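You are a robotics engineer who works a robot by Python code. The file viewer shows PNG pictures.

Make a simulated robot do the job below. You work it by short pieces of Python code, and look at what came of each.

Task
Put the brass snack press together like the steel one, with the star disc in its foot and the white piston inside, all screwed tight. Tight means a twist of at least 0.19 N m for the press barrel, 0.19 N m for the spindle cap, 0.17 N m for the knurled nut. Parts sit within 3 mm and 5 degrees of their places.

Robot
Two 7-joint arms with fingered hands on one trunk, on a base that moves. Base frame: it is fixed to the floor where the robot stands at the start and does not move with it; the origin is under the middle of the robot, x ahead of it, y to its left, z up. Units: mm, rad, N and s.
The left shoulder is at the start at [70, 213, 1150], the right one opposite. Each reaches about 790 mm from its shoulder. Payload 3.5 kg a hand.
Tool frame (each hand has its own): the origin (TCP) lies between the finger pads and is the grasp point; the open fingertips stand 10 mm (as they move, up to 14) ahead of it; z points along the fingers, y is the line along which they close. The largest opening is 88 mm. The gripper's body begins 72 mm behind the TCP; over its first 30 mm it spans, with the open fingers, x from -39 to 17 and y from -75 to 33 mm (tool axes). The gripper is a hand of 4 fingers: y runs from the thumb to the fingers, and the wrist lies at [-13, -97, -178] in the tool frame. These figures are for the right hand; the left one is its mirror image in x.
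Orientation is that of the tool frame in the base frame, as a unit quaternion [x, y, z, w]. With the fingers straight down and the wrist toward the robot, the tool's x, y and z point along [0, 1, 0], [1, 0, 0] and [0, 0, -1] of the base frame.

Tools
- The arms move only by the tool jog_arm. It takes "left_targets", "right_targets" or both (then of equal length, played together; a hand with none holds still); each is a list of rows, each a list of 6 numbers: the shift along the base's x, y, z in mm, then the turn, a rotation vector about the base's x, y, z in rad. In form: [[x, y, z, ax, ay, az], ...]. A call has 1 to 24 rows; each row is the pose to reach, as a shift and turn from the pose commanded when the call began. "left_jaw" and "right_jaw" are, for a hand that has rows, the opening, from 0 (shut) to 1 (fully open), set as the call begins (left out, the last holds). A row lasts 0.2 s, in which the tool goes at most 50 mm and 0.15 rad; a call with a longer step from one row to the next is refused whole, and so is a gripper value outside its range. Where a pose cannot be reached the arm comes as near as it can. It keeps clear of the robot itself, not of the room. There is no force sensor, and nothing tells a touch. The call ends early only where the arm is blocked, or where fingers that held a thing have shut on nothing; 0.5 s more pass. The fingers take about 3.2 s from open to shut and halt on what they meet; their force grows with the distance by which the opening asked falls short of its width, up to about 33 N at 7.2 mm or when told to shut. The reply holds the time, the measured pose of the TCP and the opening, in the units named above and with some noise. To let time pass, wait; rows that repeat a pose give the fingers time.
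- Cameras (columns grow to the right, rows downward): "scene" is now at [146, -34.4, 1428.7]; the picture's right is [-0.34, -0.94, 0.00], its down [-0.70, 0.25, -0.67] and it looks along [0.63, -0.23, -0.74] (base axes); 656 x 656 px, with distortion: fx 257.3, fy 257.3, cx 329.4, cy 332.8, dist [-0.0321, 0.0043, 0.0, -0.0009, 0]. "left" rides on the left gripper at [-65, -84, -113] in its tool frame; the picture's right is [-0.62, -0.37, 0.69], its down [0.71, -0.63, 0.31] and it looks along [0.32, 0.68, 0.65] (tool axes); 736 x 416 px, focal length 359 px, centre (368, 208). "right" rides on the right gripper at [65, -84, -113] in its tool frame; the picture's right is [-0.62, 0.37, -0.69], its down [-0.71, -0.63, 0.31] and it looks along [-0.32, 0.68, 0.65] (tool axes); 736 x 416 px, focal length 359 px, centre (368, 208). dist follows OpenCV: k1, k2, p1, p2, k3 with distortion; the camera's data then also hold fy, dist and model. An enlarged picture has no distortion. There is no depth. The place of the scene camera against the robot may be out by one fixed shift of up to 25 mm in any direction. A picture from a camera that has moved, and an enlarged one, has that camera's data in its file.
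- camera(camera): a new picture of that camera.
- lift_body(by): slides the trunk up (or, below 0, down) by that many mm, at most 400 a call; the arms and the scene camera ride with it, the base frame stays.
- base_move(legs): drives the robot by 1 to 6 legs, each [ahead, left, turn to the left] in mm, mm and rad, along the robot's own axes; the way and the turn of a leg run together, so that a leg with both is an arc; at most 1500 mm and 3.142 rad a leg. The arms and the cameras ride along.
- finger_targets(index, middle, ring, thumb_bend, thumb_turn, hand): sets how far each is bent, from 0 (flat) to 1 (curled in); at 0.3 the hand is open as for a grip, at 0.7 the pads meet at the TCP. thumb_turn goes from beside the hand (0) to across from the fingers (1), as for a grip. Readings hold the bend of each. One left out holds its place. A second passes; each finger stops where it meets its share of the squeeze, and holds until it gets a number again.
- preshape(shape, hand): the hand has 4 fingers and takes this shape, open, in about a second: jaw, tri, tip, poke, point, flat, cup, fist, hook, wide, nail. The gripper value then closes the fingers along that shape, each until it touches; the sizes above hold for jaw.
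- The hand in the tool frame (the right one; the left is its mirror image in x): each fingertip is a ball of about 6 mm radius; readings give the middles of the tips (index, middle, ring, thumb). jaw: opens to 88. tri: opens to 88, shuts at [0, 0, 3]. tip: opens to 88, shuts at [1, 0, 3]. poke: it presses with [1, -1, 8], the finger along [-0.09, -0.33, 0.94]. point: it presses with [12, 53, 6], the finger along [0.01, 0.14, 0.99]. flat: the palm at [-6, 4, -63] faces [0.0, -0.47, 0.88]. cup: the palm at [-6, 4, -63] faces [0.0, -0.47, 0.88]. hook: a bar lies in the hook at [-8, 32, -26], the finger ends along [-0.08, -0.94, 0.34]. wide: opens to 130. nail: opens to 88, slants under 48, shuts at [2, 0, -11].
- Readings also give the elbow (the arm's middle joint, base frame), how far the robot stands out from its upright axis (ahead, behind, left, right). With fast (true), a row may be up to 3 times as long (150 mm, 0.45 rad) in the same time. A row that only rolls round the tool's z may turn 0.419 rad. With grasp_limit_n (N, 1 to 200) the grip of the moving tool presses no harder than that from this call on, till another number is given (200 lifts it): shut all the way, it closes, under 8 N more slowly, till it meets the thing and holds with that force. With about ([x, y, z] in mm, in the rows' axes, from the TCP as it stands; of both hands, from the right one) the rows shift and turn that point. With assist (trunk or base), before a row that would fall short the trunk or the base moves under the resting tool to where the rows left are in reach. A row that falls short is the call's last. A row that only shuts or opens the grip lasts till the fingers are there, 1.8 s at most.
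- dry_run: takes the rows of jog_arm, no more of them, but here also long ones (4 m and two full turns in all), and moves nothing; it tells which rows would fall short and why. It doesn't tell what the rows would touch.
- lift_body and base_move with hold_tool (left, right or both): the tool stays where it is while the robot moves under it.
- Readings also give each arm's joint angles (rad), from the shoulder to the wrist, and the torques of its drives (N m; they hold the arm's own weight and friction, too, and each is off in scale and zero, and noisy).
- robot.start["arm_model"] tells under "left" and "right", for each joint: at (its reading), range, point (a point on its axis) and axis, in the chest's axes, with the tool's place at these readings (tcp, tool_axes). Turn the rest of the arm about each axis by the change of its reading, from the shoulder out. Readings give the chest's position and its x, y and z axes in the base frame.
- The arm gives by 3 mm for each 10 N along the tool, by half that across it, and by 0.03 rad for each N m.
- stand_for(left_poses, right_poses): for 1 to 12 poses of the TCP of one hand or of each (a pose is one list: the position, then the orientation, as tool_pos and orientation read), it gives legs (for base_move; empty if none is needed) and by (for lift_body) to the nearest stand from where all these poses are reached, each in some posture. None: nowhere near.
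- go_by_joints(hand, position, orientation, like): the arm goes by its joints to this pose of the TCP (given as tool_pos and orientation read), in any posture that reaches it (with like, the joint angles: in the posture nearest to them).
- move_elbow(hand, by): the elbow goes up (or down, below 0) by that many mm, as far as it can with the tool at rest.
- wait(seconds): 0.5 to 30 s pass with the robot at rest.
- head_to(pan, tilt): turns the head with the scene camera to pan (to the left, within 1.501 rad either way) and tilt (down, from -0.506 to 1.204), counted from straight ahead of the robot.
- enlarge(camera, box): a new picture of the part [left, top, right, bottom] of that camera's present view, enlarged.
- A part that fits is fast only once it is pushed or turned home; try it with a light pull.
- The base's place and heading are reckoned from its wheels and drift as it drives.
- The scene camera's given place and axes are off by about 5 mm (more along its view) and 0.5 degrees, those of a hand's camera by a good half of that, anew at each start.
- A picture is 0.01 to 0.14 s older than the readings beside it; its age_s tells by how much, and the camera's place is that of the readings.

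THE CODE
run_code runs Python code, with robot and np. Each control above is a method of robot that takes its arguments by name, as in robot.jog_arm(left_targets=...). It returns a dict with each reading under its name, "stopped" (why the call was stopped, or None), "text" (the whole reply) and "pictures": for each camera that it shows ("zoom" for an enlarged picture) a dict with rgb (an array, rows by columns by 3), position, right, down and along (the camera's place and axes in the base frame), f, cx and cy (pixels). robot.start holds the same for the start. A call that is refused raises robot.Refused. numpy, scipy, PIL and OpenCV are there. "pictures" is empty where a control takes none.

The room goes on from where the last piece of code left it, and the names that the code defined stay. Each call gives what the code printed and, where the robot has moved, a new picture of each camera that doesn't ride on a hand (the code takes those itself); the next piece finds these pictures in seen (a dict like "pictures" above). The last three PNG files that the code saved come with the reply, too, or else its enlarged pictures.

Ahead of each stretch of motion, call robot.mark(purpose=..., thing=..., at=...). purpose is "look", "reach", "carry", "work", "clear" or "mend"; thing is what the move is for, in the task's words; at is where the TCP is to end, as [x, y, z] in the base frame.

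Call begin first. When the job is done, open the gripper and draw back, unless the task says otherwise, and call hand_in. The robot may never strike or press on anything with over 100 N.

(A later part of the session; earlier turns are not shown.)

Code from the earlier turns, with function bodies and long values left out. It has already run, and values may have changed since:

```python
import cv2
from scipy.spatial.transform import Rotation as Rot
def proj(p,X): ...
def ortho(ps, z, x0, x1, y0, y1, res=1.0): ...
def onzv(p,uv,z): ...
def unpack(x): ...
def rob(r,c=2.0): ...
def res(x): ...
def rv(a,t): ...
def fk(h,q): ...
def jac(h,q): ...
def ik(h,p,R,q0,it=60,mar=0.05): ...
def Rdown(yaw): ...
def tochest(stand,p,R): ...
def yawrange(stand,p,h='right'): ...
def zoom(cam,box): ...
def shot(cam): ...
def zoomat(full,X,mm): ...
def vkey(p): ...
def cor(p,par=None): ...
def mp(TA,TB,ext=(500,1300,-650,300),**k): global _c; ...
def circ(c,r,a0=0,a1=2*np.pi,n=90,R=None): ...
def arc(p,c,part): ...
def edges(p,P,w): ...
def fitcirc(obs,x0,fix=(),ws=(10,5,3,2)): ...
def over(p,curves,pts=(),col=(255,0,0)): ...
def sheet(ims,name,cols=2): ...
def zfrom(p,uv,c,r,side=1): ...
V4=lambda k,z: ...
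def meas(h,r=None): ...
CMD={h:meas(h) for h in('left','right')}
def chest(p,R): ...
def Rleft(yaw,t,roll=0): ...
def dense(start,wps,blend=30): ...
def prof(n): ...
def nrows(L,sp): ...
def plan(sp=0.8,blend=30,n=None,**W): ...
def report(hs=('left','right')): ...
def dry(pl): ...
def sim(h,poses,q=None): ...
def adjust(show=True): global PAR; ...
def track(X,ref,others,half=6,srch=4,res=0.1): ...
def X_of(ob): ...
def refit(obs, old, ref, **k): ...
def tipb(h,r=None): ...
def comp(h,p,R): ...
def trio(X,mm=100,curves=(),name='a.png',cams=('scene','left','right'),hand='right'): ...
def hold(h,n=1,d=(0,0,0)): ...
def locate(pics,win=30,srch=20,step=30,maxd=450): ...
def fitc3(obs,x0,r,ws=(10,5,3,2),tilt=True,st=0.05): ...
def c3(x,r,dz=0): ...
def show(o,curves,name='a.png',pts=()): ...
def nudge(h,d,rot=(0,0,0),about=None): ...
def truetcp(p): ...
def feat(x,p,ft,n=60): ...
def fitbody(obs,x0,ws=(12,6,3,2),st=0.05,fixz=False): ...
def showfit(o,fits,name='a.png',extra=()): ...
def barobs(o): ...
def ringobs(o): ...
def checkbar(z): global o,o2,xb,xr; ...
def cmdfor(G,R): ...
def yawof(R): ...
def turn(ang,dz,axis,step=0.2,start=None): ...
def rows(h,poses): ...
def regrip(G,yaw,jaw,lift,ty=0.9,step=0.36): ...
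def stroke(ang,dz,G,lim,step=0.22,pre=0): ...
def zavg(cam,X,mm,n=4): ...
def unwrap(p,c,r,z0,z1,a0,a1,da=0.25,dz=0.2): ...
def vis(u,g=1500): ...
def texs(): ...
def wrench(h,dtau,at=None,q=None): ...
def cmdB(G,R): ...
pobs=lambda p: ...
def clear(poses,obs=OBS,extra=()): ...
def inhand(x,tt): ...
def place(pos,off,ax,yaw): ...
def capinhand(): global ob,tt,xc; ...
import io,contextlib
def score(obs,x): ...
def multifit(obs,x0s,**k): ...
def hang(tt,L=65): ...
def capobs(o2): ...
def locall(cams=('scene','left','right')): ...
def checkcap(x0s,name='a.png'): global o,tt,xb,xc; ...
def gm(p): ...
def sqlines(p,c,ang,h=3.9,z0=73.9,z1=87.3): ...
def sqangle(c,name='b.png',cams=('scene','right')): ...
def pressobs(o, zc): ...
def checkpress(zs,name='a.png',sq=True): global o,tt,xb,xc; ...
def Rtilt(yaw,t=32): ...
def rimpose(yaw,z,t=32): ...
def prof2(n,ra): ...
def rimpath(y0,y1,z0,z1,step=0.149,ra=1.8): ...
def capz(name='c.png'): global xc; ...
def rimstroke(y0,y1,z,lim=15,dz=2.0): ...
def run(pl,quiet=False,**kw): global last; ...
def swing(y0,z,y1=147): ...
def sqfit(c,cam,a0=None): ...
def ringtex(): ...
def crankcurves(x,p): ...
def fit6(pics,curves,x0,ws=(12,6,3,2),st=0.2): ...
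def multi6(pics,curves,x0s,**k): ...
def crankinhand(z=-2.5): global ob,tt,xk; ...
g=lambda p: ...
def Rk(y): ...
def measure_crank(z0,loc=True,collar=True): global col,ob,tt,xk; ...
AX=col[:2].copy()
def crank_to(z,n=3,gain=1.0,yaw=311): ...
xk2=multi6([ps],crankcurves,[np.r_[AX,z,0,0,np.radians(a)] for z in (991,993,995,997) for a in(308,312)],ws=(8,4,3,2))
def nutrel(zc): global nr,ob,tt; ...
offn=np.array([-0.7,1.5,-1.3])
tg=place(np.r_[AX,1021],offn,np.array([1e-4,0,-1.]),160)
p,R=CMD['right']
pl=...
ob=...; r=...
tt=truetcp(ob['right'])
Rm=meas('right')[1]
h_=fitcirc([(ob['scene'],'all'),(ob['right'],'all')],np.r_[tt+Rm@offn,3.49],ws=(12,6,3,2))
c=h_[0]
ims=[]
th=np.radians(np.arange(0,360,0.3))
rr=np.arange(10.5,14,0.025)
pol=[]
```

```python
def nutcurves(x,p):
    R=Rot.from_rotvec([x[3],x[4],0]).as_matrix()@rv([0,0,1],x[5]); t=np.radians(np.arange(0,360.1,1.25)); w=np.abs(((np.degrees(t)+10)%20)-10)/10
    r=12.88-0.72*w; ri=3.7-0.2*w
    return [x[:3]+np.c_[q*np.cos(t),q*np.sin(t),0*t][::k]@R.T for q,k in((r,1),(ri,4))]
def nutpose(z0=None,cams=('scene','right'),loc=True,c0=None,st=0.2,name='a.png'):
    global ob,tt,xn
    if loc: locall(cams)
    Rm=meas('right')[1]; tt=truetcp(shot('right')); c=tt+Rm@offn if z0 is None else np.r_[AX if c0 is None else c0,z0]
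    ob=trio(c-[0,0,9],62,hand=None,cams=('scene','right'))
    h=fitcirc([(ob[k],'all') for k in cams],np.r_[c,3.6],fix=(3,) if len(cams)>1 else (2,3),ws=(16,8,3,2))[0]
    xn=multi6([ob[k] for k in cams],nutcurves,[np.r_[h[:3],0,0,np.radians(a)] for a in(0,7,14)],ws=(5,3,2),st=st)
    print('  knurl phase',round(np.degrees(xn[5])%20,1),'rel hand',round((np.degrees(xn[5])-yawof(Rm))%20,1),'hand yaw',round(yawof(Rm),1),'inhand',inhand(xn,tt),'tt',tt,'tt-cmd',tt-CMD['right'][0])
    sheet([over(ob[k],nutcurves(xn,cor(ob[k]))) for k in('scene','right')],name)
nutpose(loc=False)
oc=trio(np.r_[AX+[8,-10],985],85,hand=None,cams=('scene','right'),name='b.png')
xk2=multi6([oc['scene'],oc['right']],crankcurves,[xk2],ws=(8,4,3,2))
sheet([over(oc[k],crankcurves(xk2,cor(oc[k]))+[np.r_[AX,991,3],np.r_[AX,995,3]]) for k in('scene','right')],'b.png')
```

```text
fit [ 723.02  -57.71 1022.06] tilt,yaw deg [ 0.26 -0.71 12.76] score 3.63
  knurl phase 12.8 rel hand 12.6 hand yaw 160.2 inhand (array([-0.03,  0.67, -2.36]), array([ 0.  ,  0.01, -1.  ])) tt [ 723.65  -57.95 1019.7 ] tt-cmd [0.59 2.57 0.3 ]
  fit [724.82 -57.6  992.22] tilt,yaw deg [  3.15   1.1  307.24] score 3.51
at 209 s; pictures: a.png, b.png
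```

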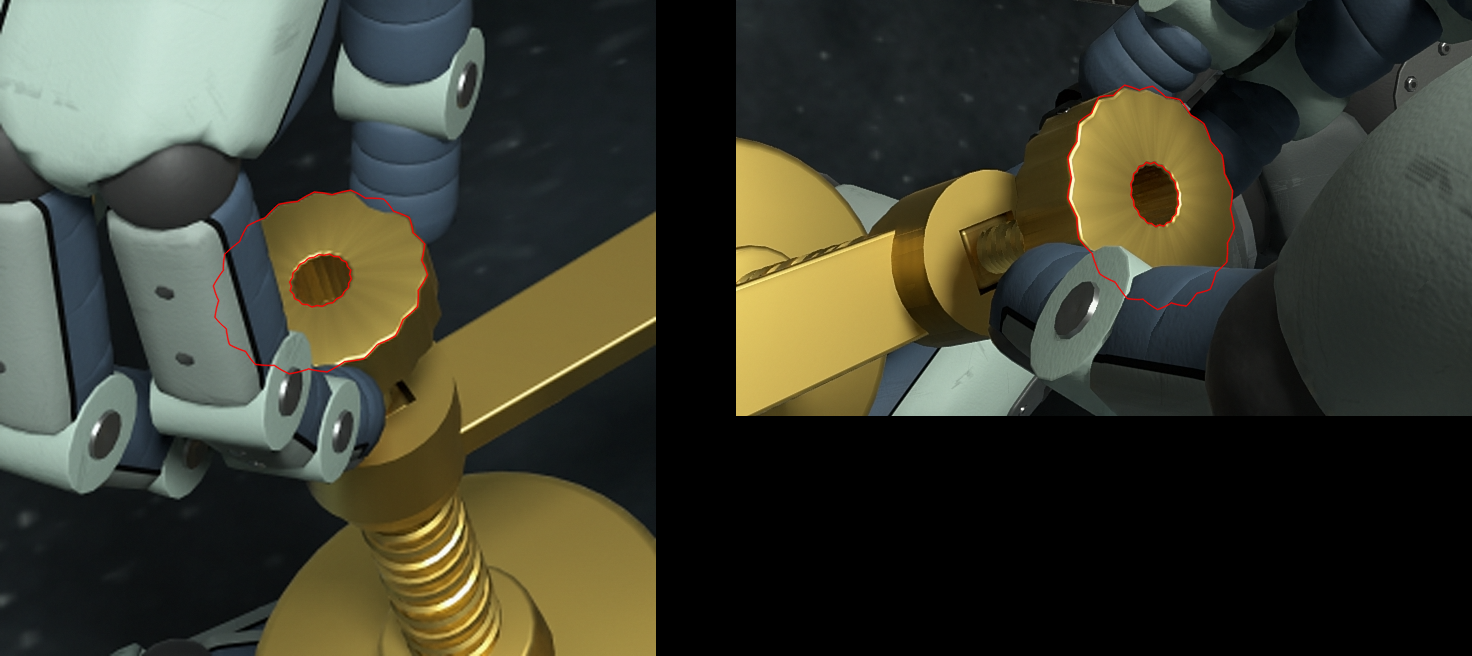

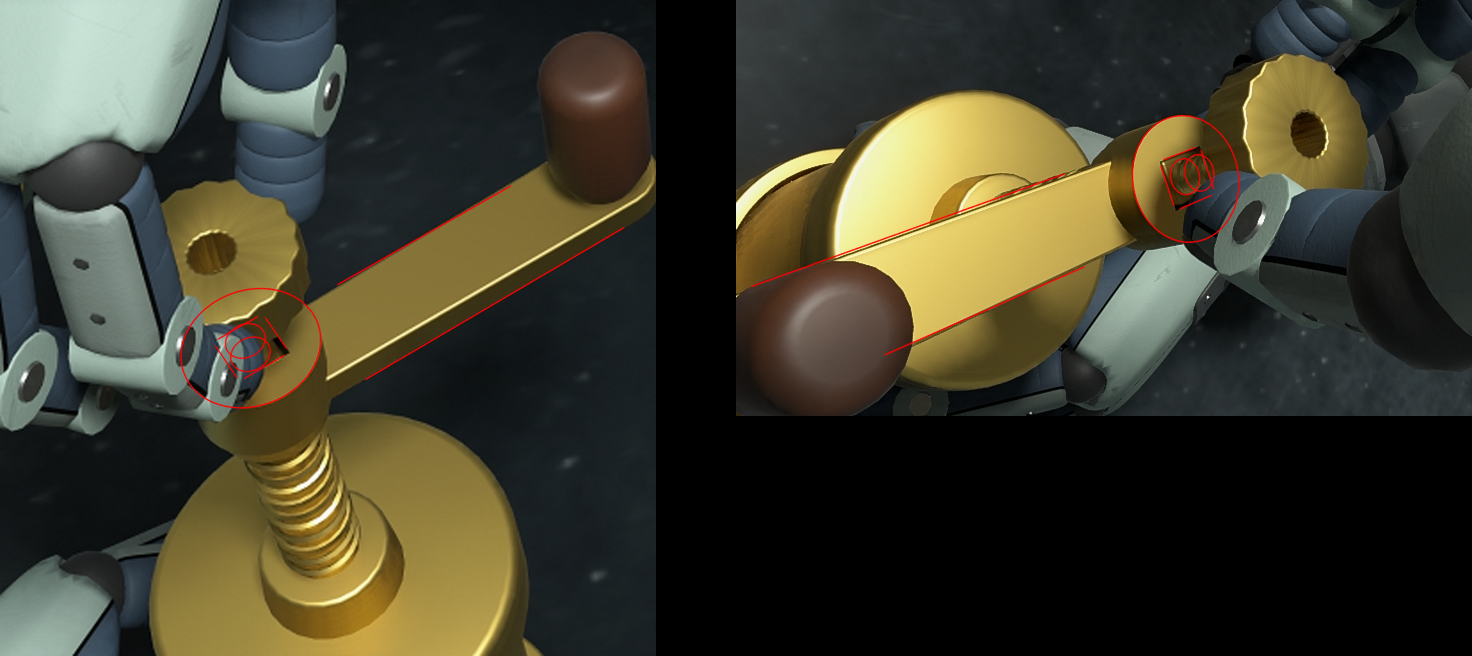

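```python
offn=inhand(xn,tt)[0]
def nut_to(z,n=3,gain=1.0,tg_=0.7):
    d=np.r_[(AX-xn[:2])*gain,z-xn[2]]
    tg=nudge('right',d,np.array([-xn[3],-xn[4],0])*tg_,about=CMD['right'][0]+xn[:3]-tt)
    mid=(np.r_[tg[0][:2],0.5*(tg[0][2]+CMD['right'][0][2])],tg[1])
    return run(plan(0.8,2,n=n,right=[mid,tg]),right_jaw=0,grasp_limit_n=8)
nut_to(1016.0); nutpose()
```

```text
right t 210.0 pos [ 723.8  -59.7 1013.7] err [-0.54  0.46  0.37] rot err mrad [10.33 -1.37 -0.81] w 18.4 bend [0.63, 0.62, 1.0, 0.62, 1.0]
   tips [[7.9, 13.6, 3.2], [-8.3, 14.9, 3.2], [-21.5, -4.5, -54.9], [0.0, -14.8, 2.3]]
   q [2.143, 0.236, 1.014, 1.508, 0.674, -1.152, -2.389] tau [13.07, 1.67, 4.28, -2.96, -0.34, -0.28, 0.06]
scene 145 corr [ 0.37  0.8  -0.66  0.03  0.35  0.39] world [-1.04 -0.35 -0.05] med 0.015526002215872633
right 106 corr [ 1.44  5.3  -0.97 -0.36  1.67  0.62] world [4.76 2.91 0.01] med 0.016262989244557574
  fit [ 724.79  -57.06 1016.12] tilt,yaw deg [ 0.08 -0.24 16.  ] score 3.61
  knurl phase 16.0 rel hand 16.0 hand yaw 160.0 inhand (array([-0.77,  0.78, -2.34]), array([-0.  ,  0.01, -1.  ])) tt [ 725.23  -58.03 1013.76] tt-cmd [0.89 2.13 0.43]
at 210 s; pictures: scene, a.png
```

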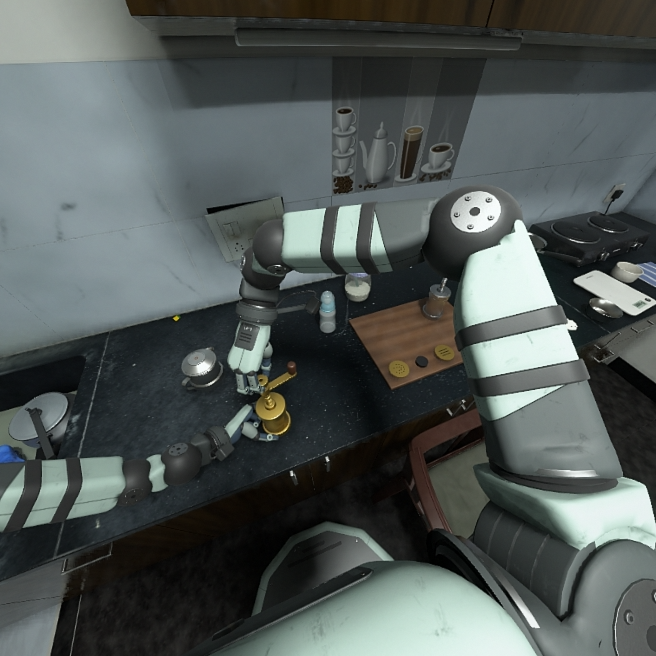

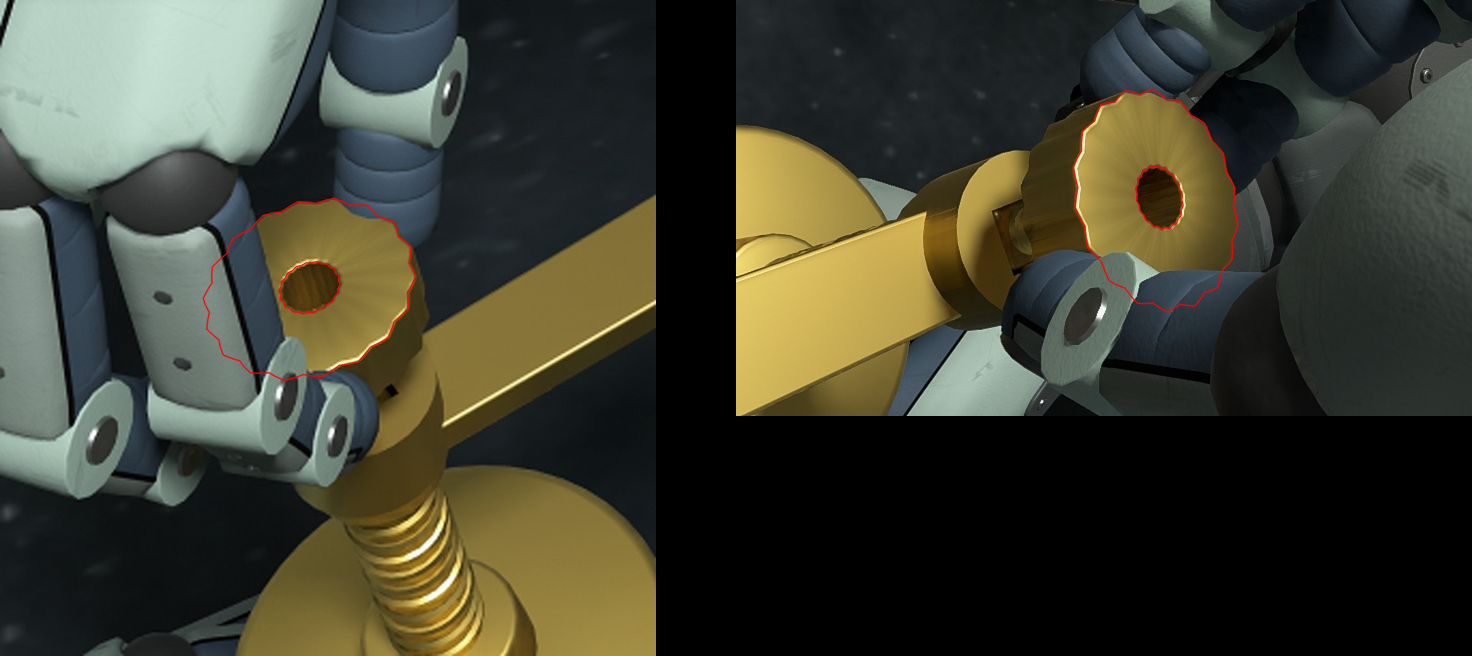

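```python
offn=inhand(xn,tt)[0]; nut_to(1011.0,n=4,gain=0.9,tg_=0); nutpose()
```

```text
right t 211.2 pos [ 722.3  -60.9 1007.9] err [-1.64 -0.48 -0.32] rot err mrad [10.82  1.41 -0.82] w 18.5 bend [0.63, 0.62, 1.0, 0.62, 1.0]
   tips [[7.9, 13.6, 3.2], [-8.3, 14.9, 3.2], [-21.5, -4.5, -54.9], [0.0, -14.8, 2.3]]
   q [2.135, 0.236, 1.011, 1.513, 0.668, -1.14, -2.388] tau [13.05, 0.82, 4.07, -3.34, -0.35, -0.36, 0.0]
scene 138 corr [ 0.42  0.84 -0.68  0.09  0.43  0.44] world [-1.08 -0.4  -0.06] med 0.02015533171286479
right 101 corr [ 2.1   4.28 -1.04 -1.87  1.23  0.02] world [3.86 2.87 0.82] med 0.023186060023122065
  fit [ 724.32  -57.09 1010.48] tilt,yaw deg [ 0.16 -0.03 15.17] score 3.59
  knurl phase 15.2 rel hand 15.2 hand yaw 160.0 inhand (array([-0.71,  0.82, -2.19]), array([-0.  ,  0.01, -1.  ])) tt [ 724.82  -58.02 1008.28] tt-cmd [0.89 2.4  0.06]
at 211 s; pictures: scene, a.png
```

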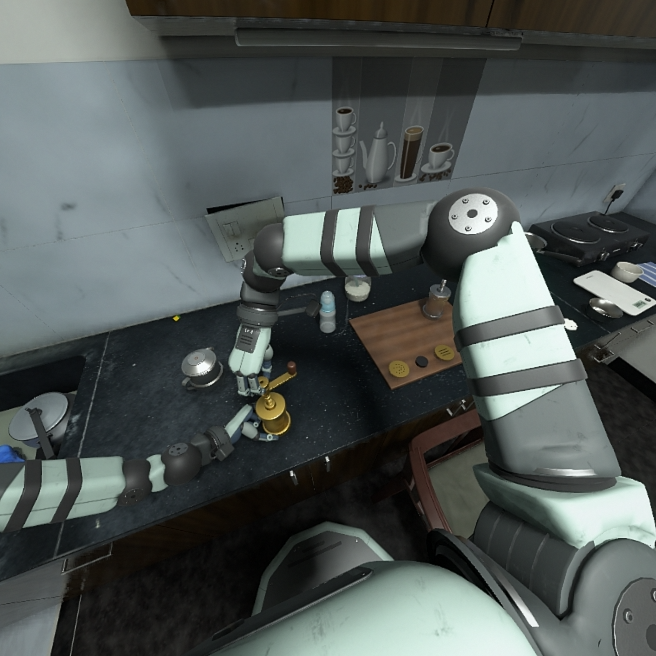

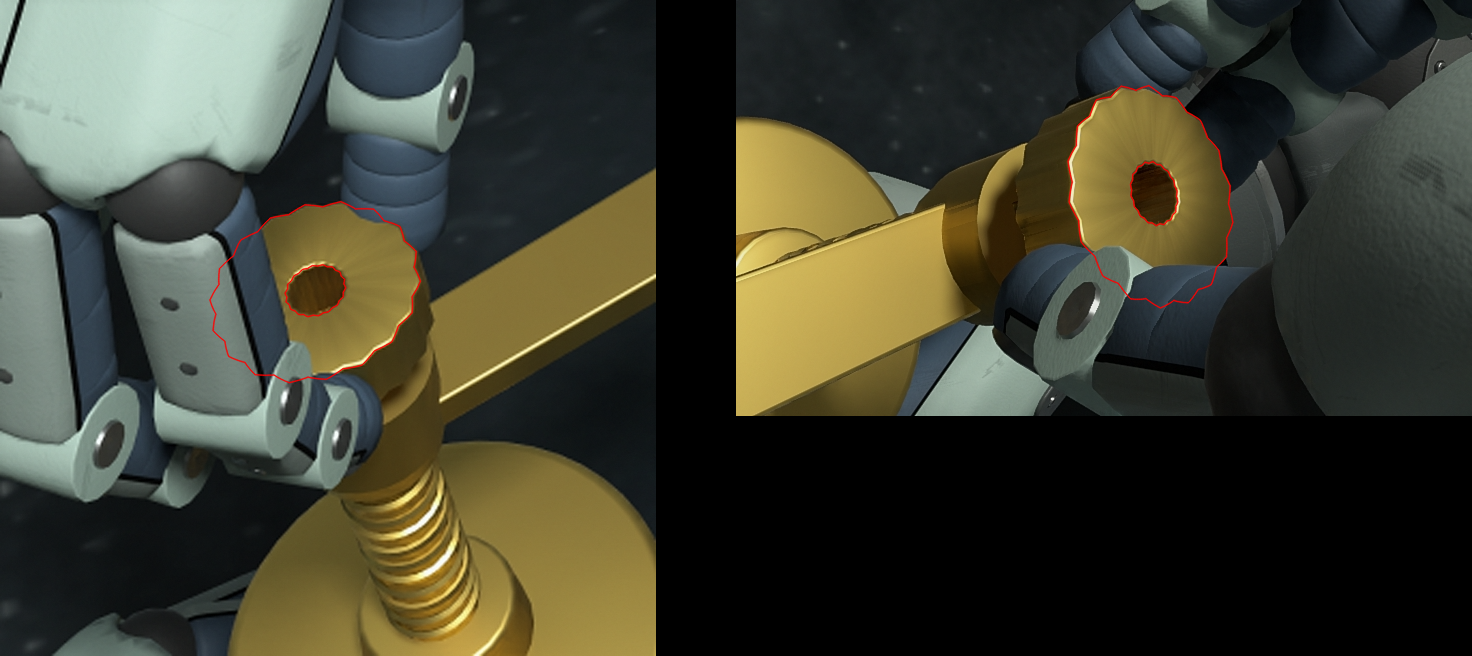

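```python
p,R=CMD['right']
r=run({'right':[(p-[0,0.05*d,d],R) for d in (1,2.2,3.2)]},right_jaw=0,grasp_limit_n=8); nutpose()
```

```text
right t 212.1 pos [ 723.   -60.4 1006.1] err [-0.94  0.18  1.08] rot err mrad [10.33 -1.37 -0.81] w 18.5 bend [0.63, 0.62, 1.0, 0.62, 1.0]
   tips [[7.9, 13.6, 3.2], [-8.3, 14.9, 3.2], [-21.5, -4.5, -54.9], [0.2, -15.4, 2.1]]
   q [2.131, 0.237, 1.009, 1.517, 0.665, -1.134, -2.389] tau [12.14, 1.25, 3.26, -2.44, -0.18, -0.13, 0.01]
scene 138 corr [ 0.33  0.73 -0.65 -0.13  0.42  0.38] world [-0.98 -0.32 -0.01] med 0.014945388895479042
right 104 corr [ 1.21  4.68 -0.42 -0.33  2.03  2.  ] world [ 3.97  2.76 -0.31] med 0.019661295474262822
  fit [ 724.4   -57.17 1009.09] tilt,yaw deg [-0.49 -0.21 13.62] score 3.6
  knurl phase 13.6 rel hand 13.7 hand yaw 160.0 inhand (array([-0.58,  0.85, -2.78]), array([-0.01,  0.02, -1.  ])) tt [ 724.98  -57.99 1006.3 ] tt-cmd [1.04 2.59 1.28]
at 212 s; pictures: scene, a.png
```

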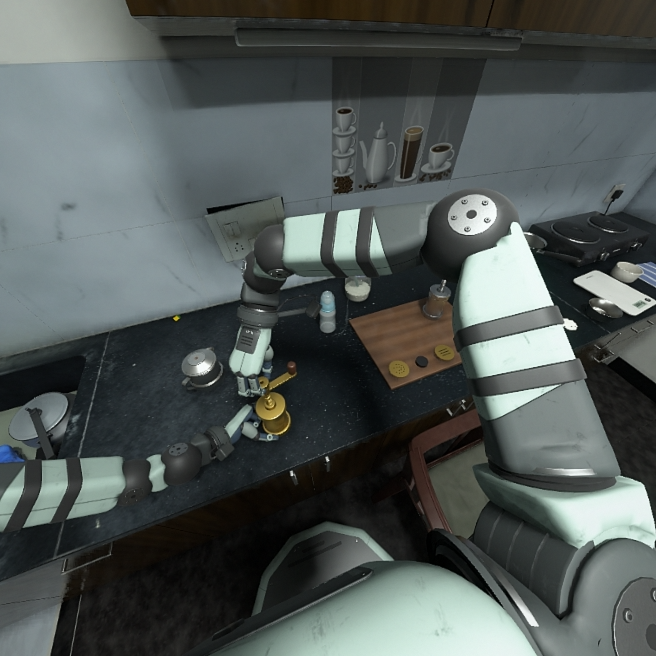

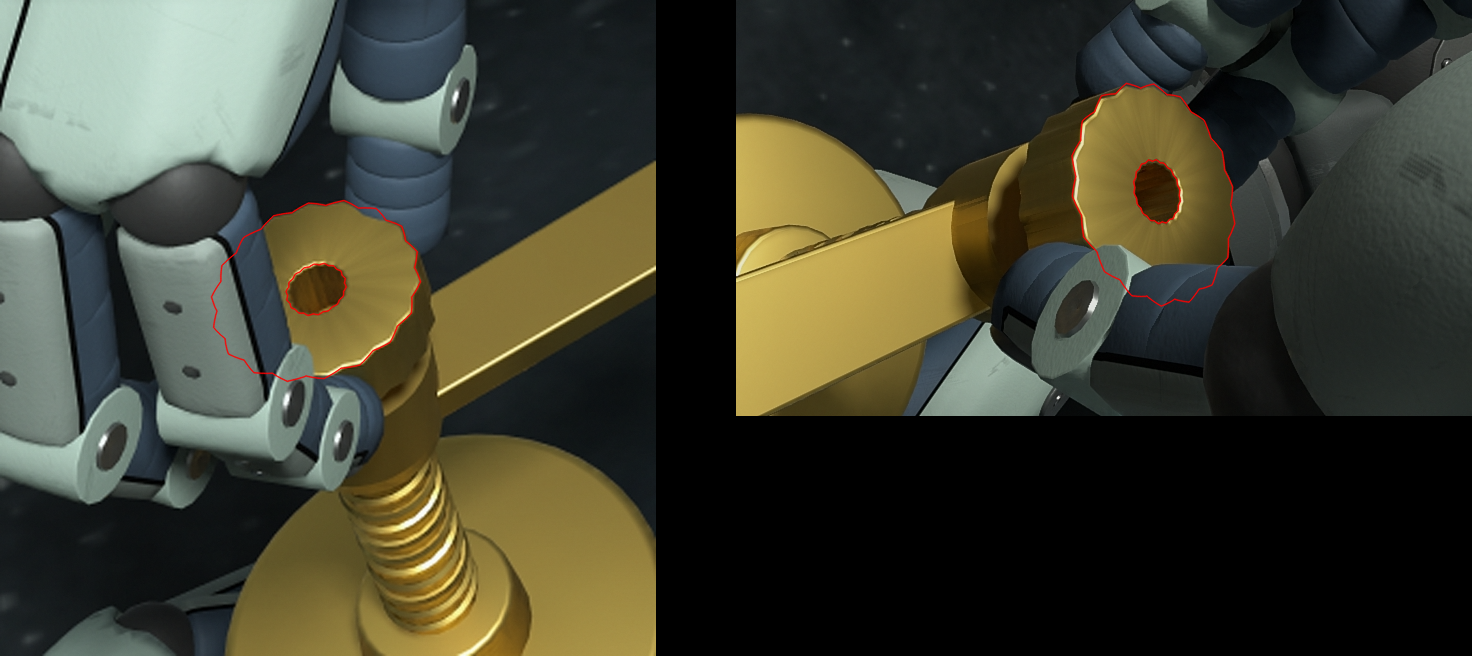

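```python
WY=[(-20,2.4,2.0),(60,2.2,2.0),(130,1.5,1.8),(160,1.0,2.4),(200,1.0,2.4)]
def Wof(y): a=np.array(WY); return np.array([np.interp(y,a[:,0],a[:,1]),np.interp(y,a[:,0],a[:,2]),0.3])
def cyaw():
    y=yawof(CMD['right'][1]); return y+360*(y<-90)
def nutrows(y1,dz,step=0.22):
    p,R=CMD['right']; y0=cyaw(); n=nrows(abs(np.radians(y1-y0)),step); a=np.r_[AX,0]; rel=p+Wof(y0)-a; out=[]
    dr=Rot.from_matrix(R.T@Rdown(np.radians(y0))).as_rotvec()
    for s in prof(n):
        y=y0+(y1-y0)*s; Z=rv([0,0,1],np.radians(y-y0)); out.append((a+Z@rel-Wof(y)+[0,0,dz*s],Z@R@Rot.from_rotvec(dr*s).as_matrix()))
    return out
robot.mark(purpose='work',thing='knurled nut',at=[722,-59,1003])
r=run({'right':nutrows(80,-0.2,0.2)},right_jaw=0,grasp_limit_n=8); nutpose(1008.8)
```

```text
right t 214.4 pos [ 721.   -60.5 1004.8] err [-0.62 -0.47 -0.02] rot err mrad [ 3.64 -4.33 -1.72] w 18.5 bend [0.64, 0.62, 1.0, 0.62, 1.0]
   tips [[8.1, 13.2, 3.2], [-8.3, 14.9, 3.2], [-21.5, -4.5, -54.9], [-1.2, -15.0, 1.4]]
   q [2.079, 0.593, 1.314, 2.128, 0.803, -0.037, -0.998] tau [10.44, -0.77, 4.02, -1.82, -0.15, -0.19, 0.0]
scene 130 corr [ 0.42  0.9  -0.69  0.1   0.38  0.42] world [-1.13 -0.4  -0.09] med 0.019257979430541902
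right 856 corr [ 2.82  1.5   1.48 -0.47  0.75  2.53] world [3.44 0.51 0.56] med 0.022209431999418144
  fit [ 723.89  -57.92 1009.43] tilt,yaw deg [-0.65  0.94  1.47] score 3.69
  knurl phase 1.5 rel hand 1.6 hand yaw 79.9 inhand (array([-1.15,  0.76, -3.19]), array([-0.02,  0.02, -1.  ])) tt [ 722.64  -58.45 1006.23] tt-cmd [1.02 1.58 1.41]
at 214 s; pictures: scene, a.png
```

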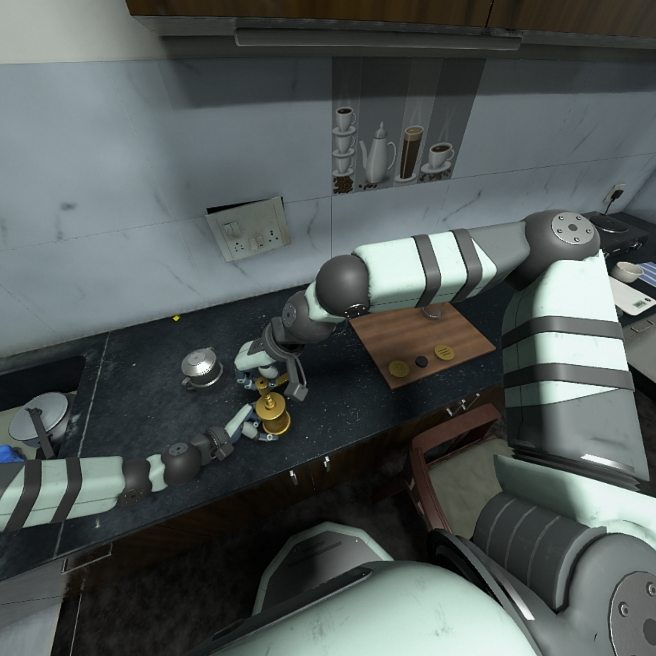

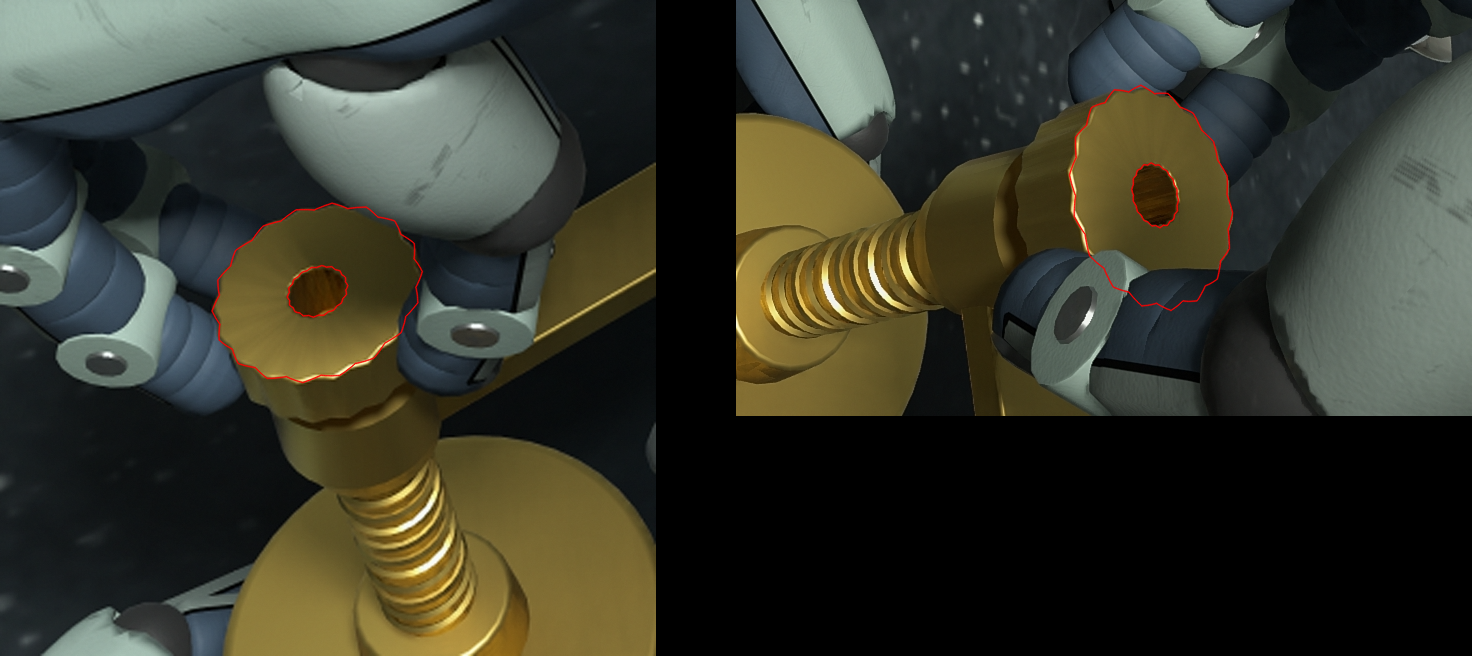

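```python
def nutz(cams=('scene','right')):
    out=[]
    for k in cams:
        c=cor(ob[k]); o_=c['position']; d=xn[:3]-o_; t=((AX-o_[:2])@d[:2])/(d[:2]@d[:2]); X=o_+t*d; out.append((k,round(X[2],2),'side',round(float(np.linalg.norm(X[:2]-AX)),2)))
    print('  z if on axis',out)
nutz()
WY=[(-20,1.8,1.8),(80,1.3,1.7),(130,1.3,1.8),(160,1.0,2.4),(200,1.0,2.4)]
pl={'right':nutrows(-5,-0.3,0.2)}
if 'every row is in reach' in dry(pl)['text']:
    r=run(pl,right_jaw=0,grasp_limit_n=8); nutpose(1008.4,cams=('right',),st=0.01); nutz(('right',))
```

```text
z if on axis [('scene', np.float64(1008.46), 'side', 0.31), ('right', np.float64(1008.71), 'side', 0.12)]
every row is in reach
right fingertips at the last pose, as now bent (base frame): [[735.0, -52.0, 1001.0], [735.0, -68.0, 1002.0], [715.0, -80.0, 1060.0], [706.0, -58.0, 1002.0]]
right t 216.8 pos [ 720.   -58.5 1007.2] err [-1.51 -0.69  2.68] rot err mrad [-5.9  -5.4  -1.85] w 17.3 bend [0.62, 0.61, 1.0, 0.62, 1.0]
   tips [[6.6, 14.2, 3.3], [-7.6, 15.1, 3.5], [-21.5, -4.5, -54.9], [1.2, -14.2, 1.6]]
   q [2.471, -0.134, 1.114, 2.019, 1.229, -0.183, 0.843] tau [7.15, 4.6, 1.92, -2.72, -0.07, -0.11, -0.01]
right 1561 corr [-0.33 -1.31 -0.66  2.89  2.28  0.56] world [0.37 1.33 0.6 ] med 0.03562371828408052
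  fit [ 725.71  -58.88 1006.41] tilt,yaw deg [ 0.35 -0.49 11.17] score 3.48
  knurl phase 11.2 rel hand 16.3 hand yaw -5.1 inhand (array([-2.13,  2.99, -0.24]), array([-0.01, -0.  , -1.  ])) tt [ 722.92  -56.5  1006.14] tt-cmd [1.42 1.31 1.62]
  z if on axis [('right', np.float64(1008.48), 'side', 0.21)]
at 217 s; pictures: scene, a.png
```

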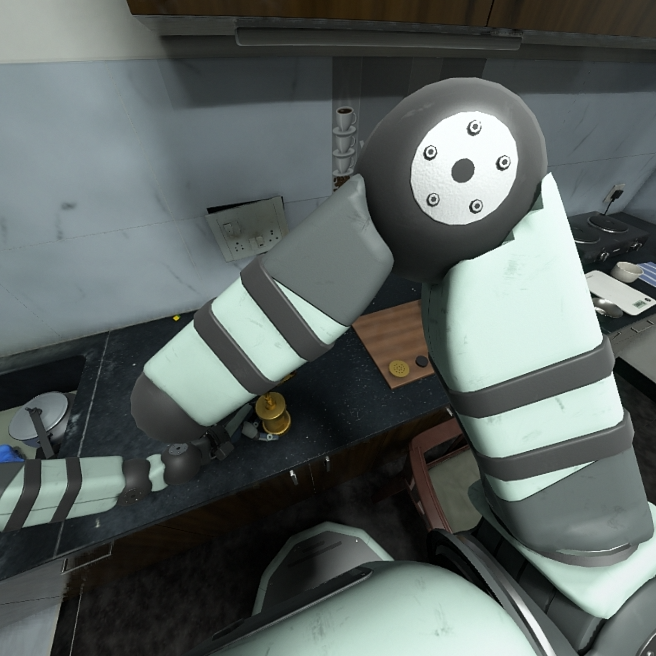

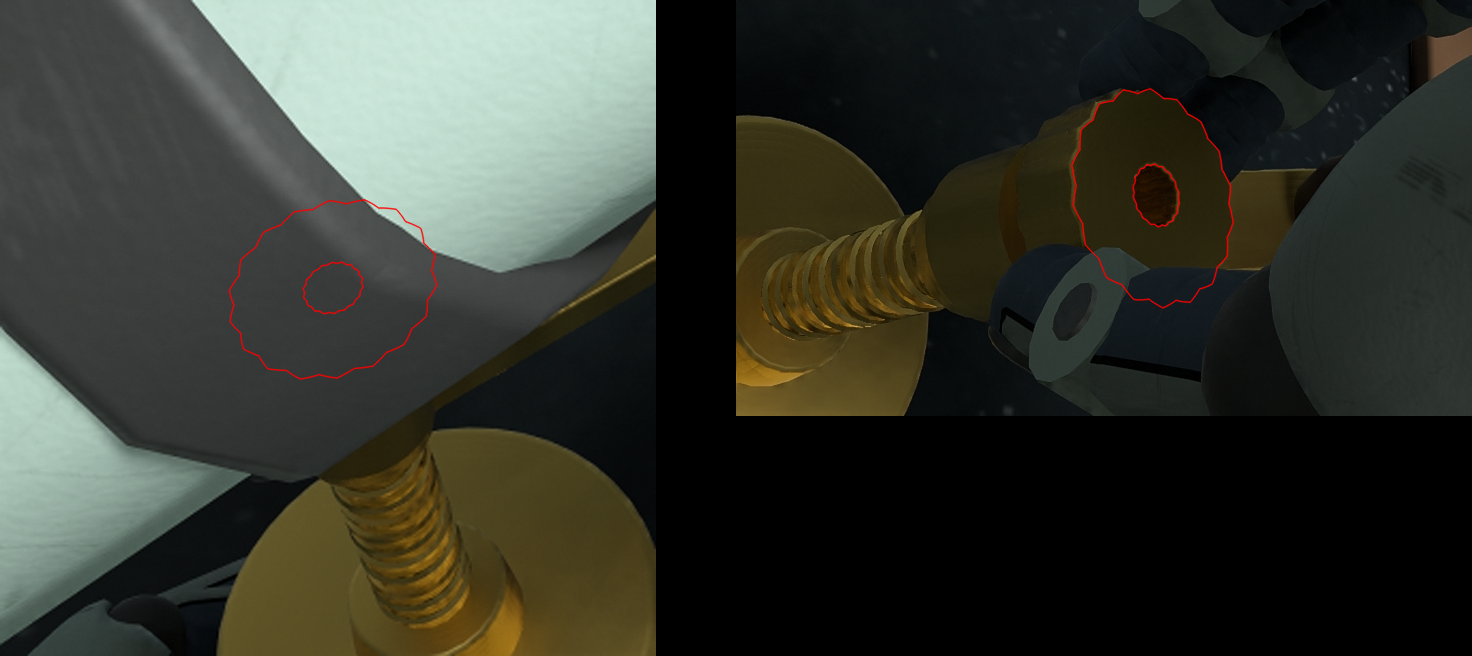

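```python
def nutback(y1,ztop,lift=1.5,jaw=0.33,step=0.34,off=(-0.3,0.8,-1.6)):
    p,R=CMD['right']; p=p+[0,0,lift]; y0=cyaw(); n=nrows(abs(np.radians(y1-y0)),step); off=np.array(off)
    ideal=lambda y: np.r_[AX,ztop]-Rdown(np.radians(y))@off-Wof(y)
    e=p-ideal(y0); out=[(p,R),(p,R)]
    for s in prof(n):
        y=y0+(y1-y0)*s; out.append((ideal(y)+e*(1-s),Rdown(np.radians(y))))
    pl={'right':out}
    with contextlib.redirect_stdout(io.StringIO()): d=dry(pl)
    if 'every row is in reach' not in d['text']: print(d['text']); return None
    return run(pl,right_jaw=jaw)
TURN=160
r=nutback(185,1008.4); nutpose(1008.4); nutz()
```

```text
right t 220.3 pos [ 723.4  -59.9 1006.6] err [-0.76  0.08  0.1 ] rot err mrad [5.4  5.9  4.67] w 28.7 bend [0.56, 0.57, 0.95, 0.57, 1.0]
   tips [[7.1, 21.0, 4.2], [-8.1, 20.1, 2.9], [-20.8, -6.7, -47.4], [-0.1, -21.2, 1.7]]
   q [2.262, -0.019, 0.635, 1.41, 0.075, -1.431, -2.41] tau [13.52, 3.04, 1.98, -3.8, -0.22, -0.21, 0.03]
scene 162 corr [ 0.45  0.89 -0.7   0.1   0.35  0.48] world [-1.13 -0.43 -0.08] med 0.01722745980448225
right 67 corr [ 2.07  5.4  -1.43 -1.58 -0.77 -1.44] world [3.17 4.98 0.74] med 0.029606468327689133
  fit [ 725.2   -57.98 1011.16] tilt,yaw deg [-1.13 -1.94 11.02] score 2.97
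  knurl phase 11.0 rel hand 5.7 hand yaw -174.7 inhand (array([ 0.55, -1.22, -3.76]), array([-0.03,  0.04, -1.  ])) tt [ 723.91  -57.53 1007.41] tt-cmd [-0.25  2.45  0.91]
  z if on axis [('scene', np.float64(1011.89), 'side', 0.95), ('right', np.float64(1010.05), 'side', 0.07)]
at 220 s; pictures: scene, a.png
```

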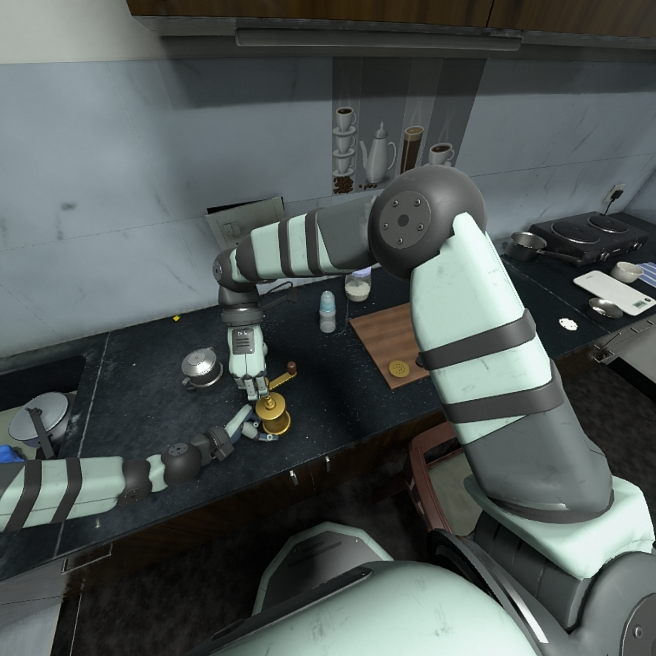

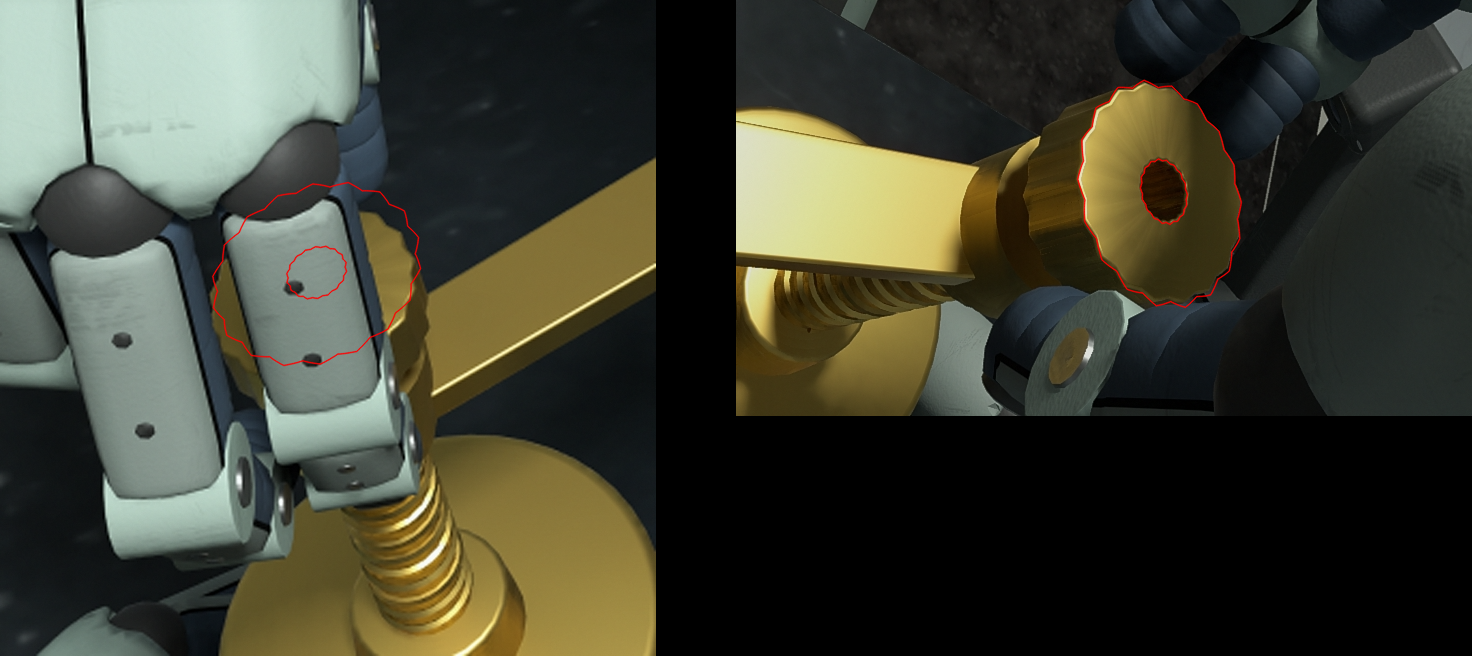

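```python
def nutcurves(x,p):
    R=Rot.from_rotvec([x[3],x[4],0]).as_matrix()@rv([0,0,1],x[5]); t=np.radians(np.arange(0,360.1,1.25)); w=np.abs(((np.degrees(t)+10)%20)-10)/10
    r=12.68-0.68*w; ri=3.62-0.2*w
    return [x[:3]+np.c_[q*np.cos(t),q*np.sin(t),0*t][::k]@R.T for q,k in((r,1),(ri,4))]
nutpose(1009.5,cams=('right',),loc=False,st=0.01); nutz(('right',))
print(fitcirc([(ob['scene'],(0.7,2.2))],np.r_[AX,1008.4,12.35],fix=(0,1,3),ws=(8,5,3)))
```

```text
fit [ 723.81  -57.2  1009.47] tilt,yaw deg [-0.24 -0.   -6.93] score 4.0
  knurl phase 13.1 rel hand 7.8 hand yaw -174.7 inhand (array([-0.35,  0.07, -2.06]), array([-0.01,  0.01, -1.  ])) tt [ 723.91  -57.53 1007.41] tt-cmd [-0.25  2.45  0.91]
  z if on axis [('right', np.float64(1010.0), 'side', 0.16)]
(array([ 724.33,  -57.35, 1008.47,   12.35]), 1.38, 90)
at 220 s; pictures: a.png
```

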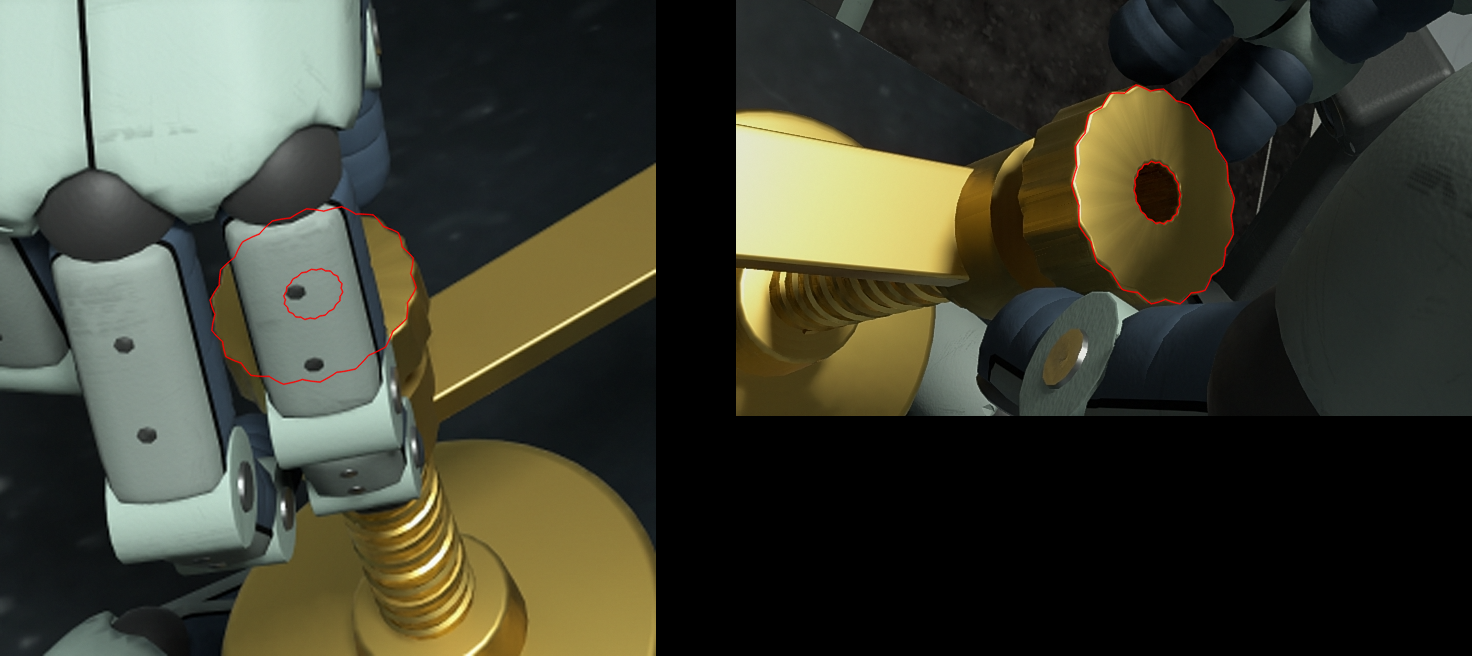

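```python
def nutstroke(y1,dz,lim=8,step=0.24,pre=0.4):
    p,R=CMD['right']; CMD['right']=(p-[0,0,pre],R); rws=nutrows(y1,dz,step); CMD['right']=(p,R); pl={'right':[(p,R)]+rws}
    with contextlib.redirect_stdout(io.StringIO()): d=dry(pl)
    if 'every row is in reach' not in d['text']: print(d['text']); return None
    return run(pl,right_jaw=0,grasp_limit_n=lim)
def scenez(z0,part=(0.7,2.2)):
    f=fitcirc([(ob['scene'],part)],np.r_[AX,z0,12.35],fix=(0,1,3),ws=(8,5,3)); print('  scene z',f); return f[0][2]
r=nutstroke(5,-0.7); nutpose(1007.8,cams=('right',),st=0.01,name='b.png'); nutz(('right',)); TURN+=175
ih=inhand(xn,tt)[0]
if np.abs(ih[:2]).max()<3 and np.linalg.norm(xn[:2]-AX)<2.5:
    r=nutback(180,1007.7,lift=0.8); locall(('scene',)); nutpose(1007.8,cams=('right',),st=0.01); scenez(1007.8)
```

```text
right t 224.8 pos [ 722.6  -58.7 1006.7] err [0.76 0.19 1.3 ] rot err mrad [-8.35 -3.2  -0.98] w 16.1 bend [0.63, 0.62, 1.0, 0.62, 1.0]
   tips [[7.3, 13.1, 4.0], [-7.5, 15.8, 2.7], [-21.3, -4.5, -55.1], [0.6, -15.3, 2.7]]
   q [2.48, -0.065, 1.105, 2.091, 1.154, -0.087, 0.707] tau [7.8, 3.74, 1.64, -2.73, 0.74, -0.2, 0.0]
right 1516 corr [ 0.34 -2.06  0.9  -2.71  2.06  0.17] world [1.95 1.15 0.28] med 0.030335898232320767
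  fit [ 723.88  -57.85 1008.01] tilt,yaw deg [-0.28 -0.44 12.79] score 3.4
  knurl phase 12.8 rel hand 7.8 hand yaw 4.9 inhand (array([-1.14,  0.59, -1.56]), array([-0., -0., -1.])) tt [ 723.2   -56.77 1006.44] tt-cmd [1.37 2.12 1.04]
  z if on axis [('right', np.float64(1007.9), 'side', 0.67)]
right t 228.8 pos [ 723.8  -60.8 1006.1] err [-0.33 -0.75  0.3 ] rot err mrad [7.07 4.24 5.66] w 27.9 bend [0.57, 0.56, 0.95, 0.57, 1.0]
   tips [[6.8, 20.0, 4.3], [-7.0, 20.9, 4.0], [-21.1, -6.7, -46.8], [0.0, -20.8, 2.2]]
   q [2.25, 0.024, 0.677, 1.433, 0.143, -1.384, -2.382] tau [12.62, 2.19, 2.38, -4.12, -0.23, -0.24, 0.05]
scene 157 corr [ 0.37  0.88 -0.7   0.05  0.46  0.39] world [-1.13 -0.36 -0.07] med 0.017451840252242813
right 77 corr [ 0.59  4.58 -1.81 -4.21  0.07  0.7 ] world [3.88 3.08 0.2 ] med 0.029090230168187244
  fit [ 724.57  -57.6  1009.9 ] tilt,yaw deg [-0.28 -0.69 13.57] score 3.99
  knurl phase 13.6 rel hand 13.2 hand yaw -179.7 inhand (array([ 0.01, -0.01, -3.79]), array([-0.01,  0.02, -1.  ])) tt [ 724.54  -57.56 1006.11] tt-cmd [0.4  2.48 0.31]
  scene z (array([ 724.33,  -57.35, 1007.56,   12.35]), 1.63, 90)
at 229 s; pictures: scene, b.png, a.png
```

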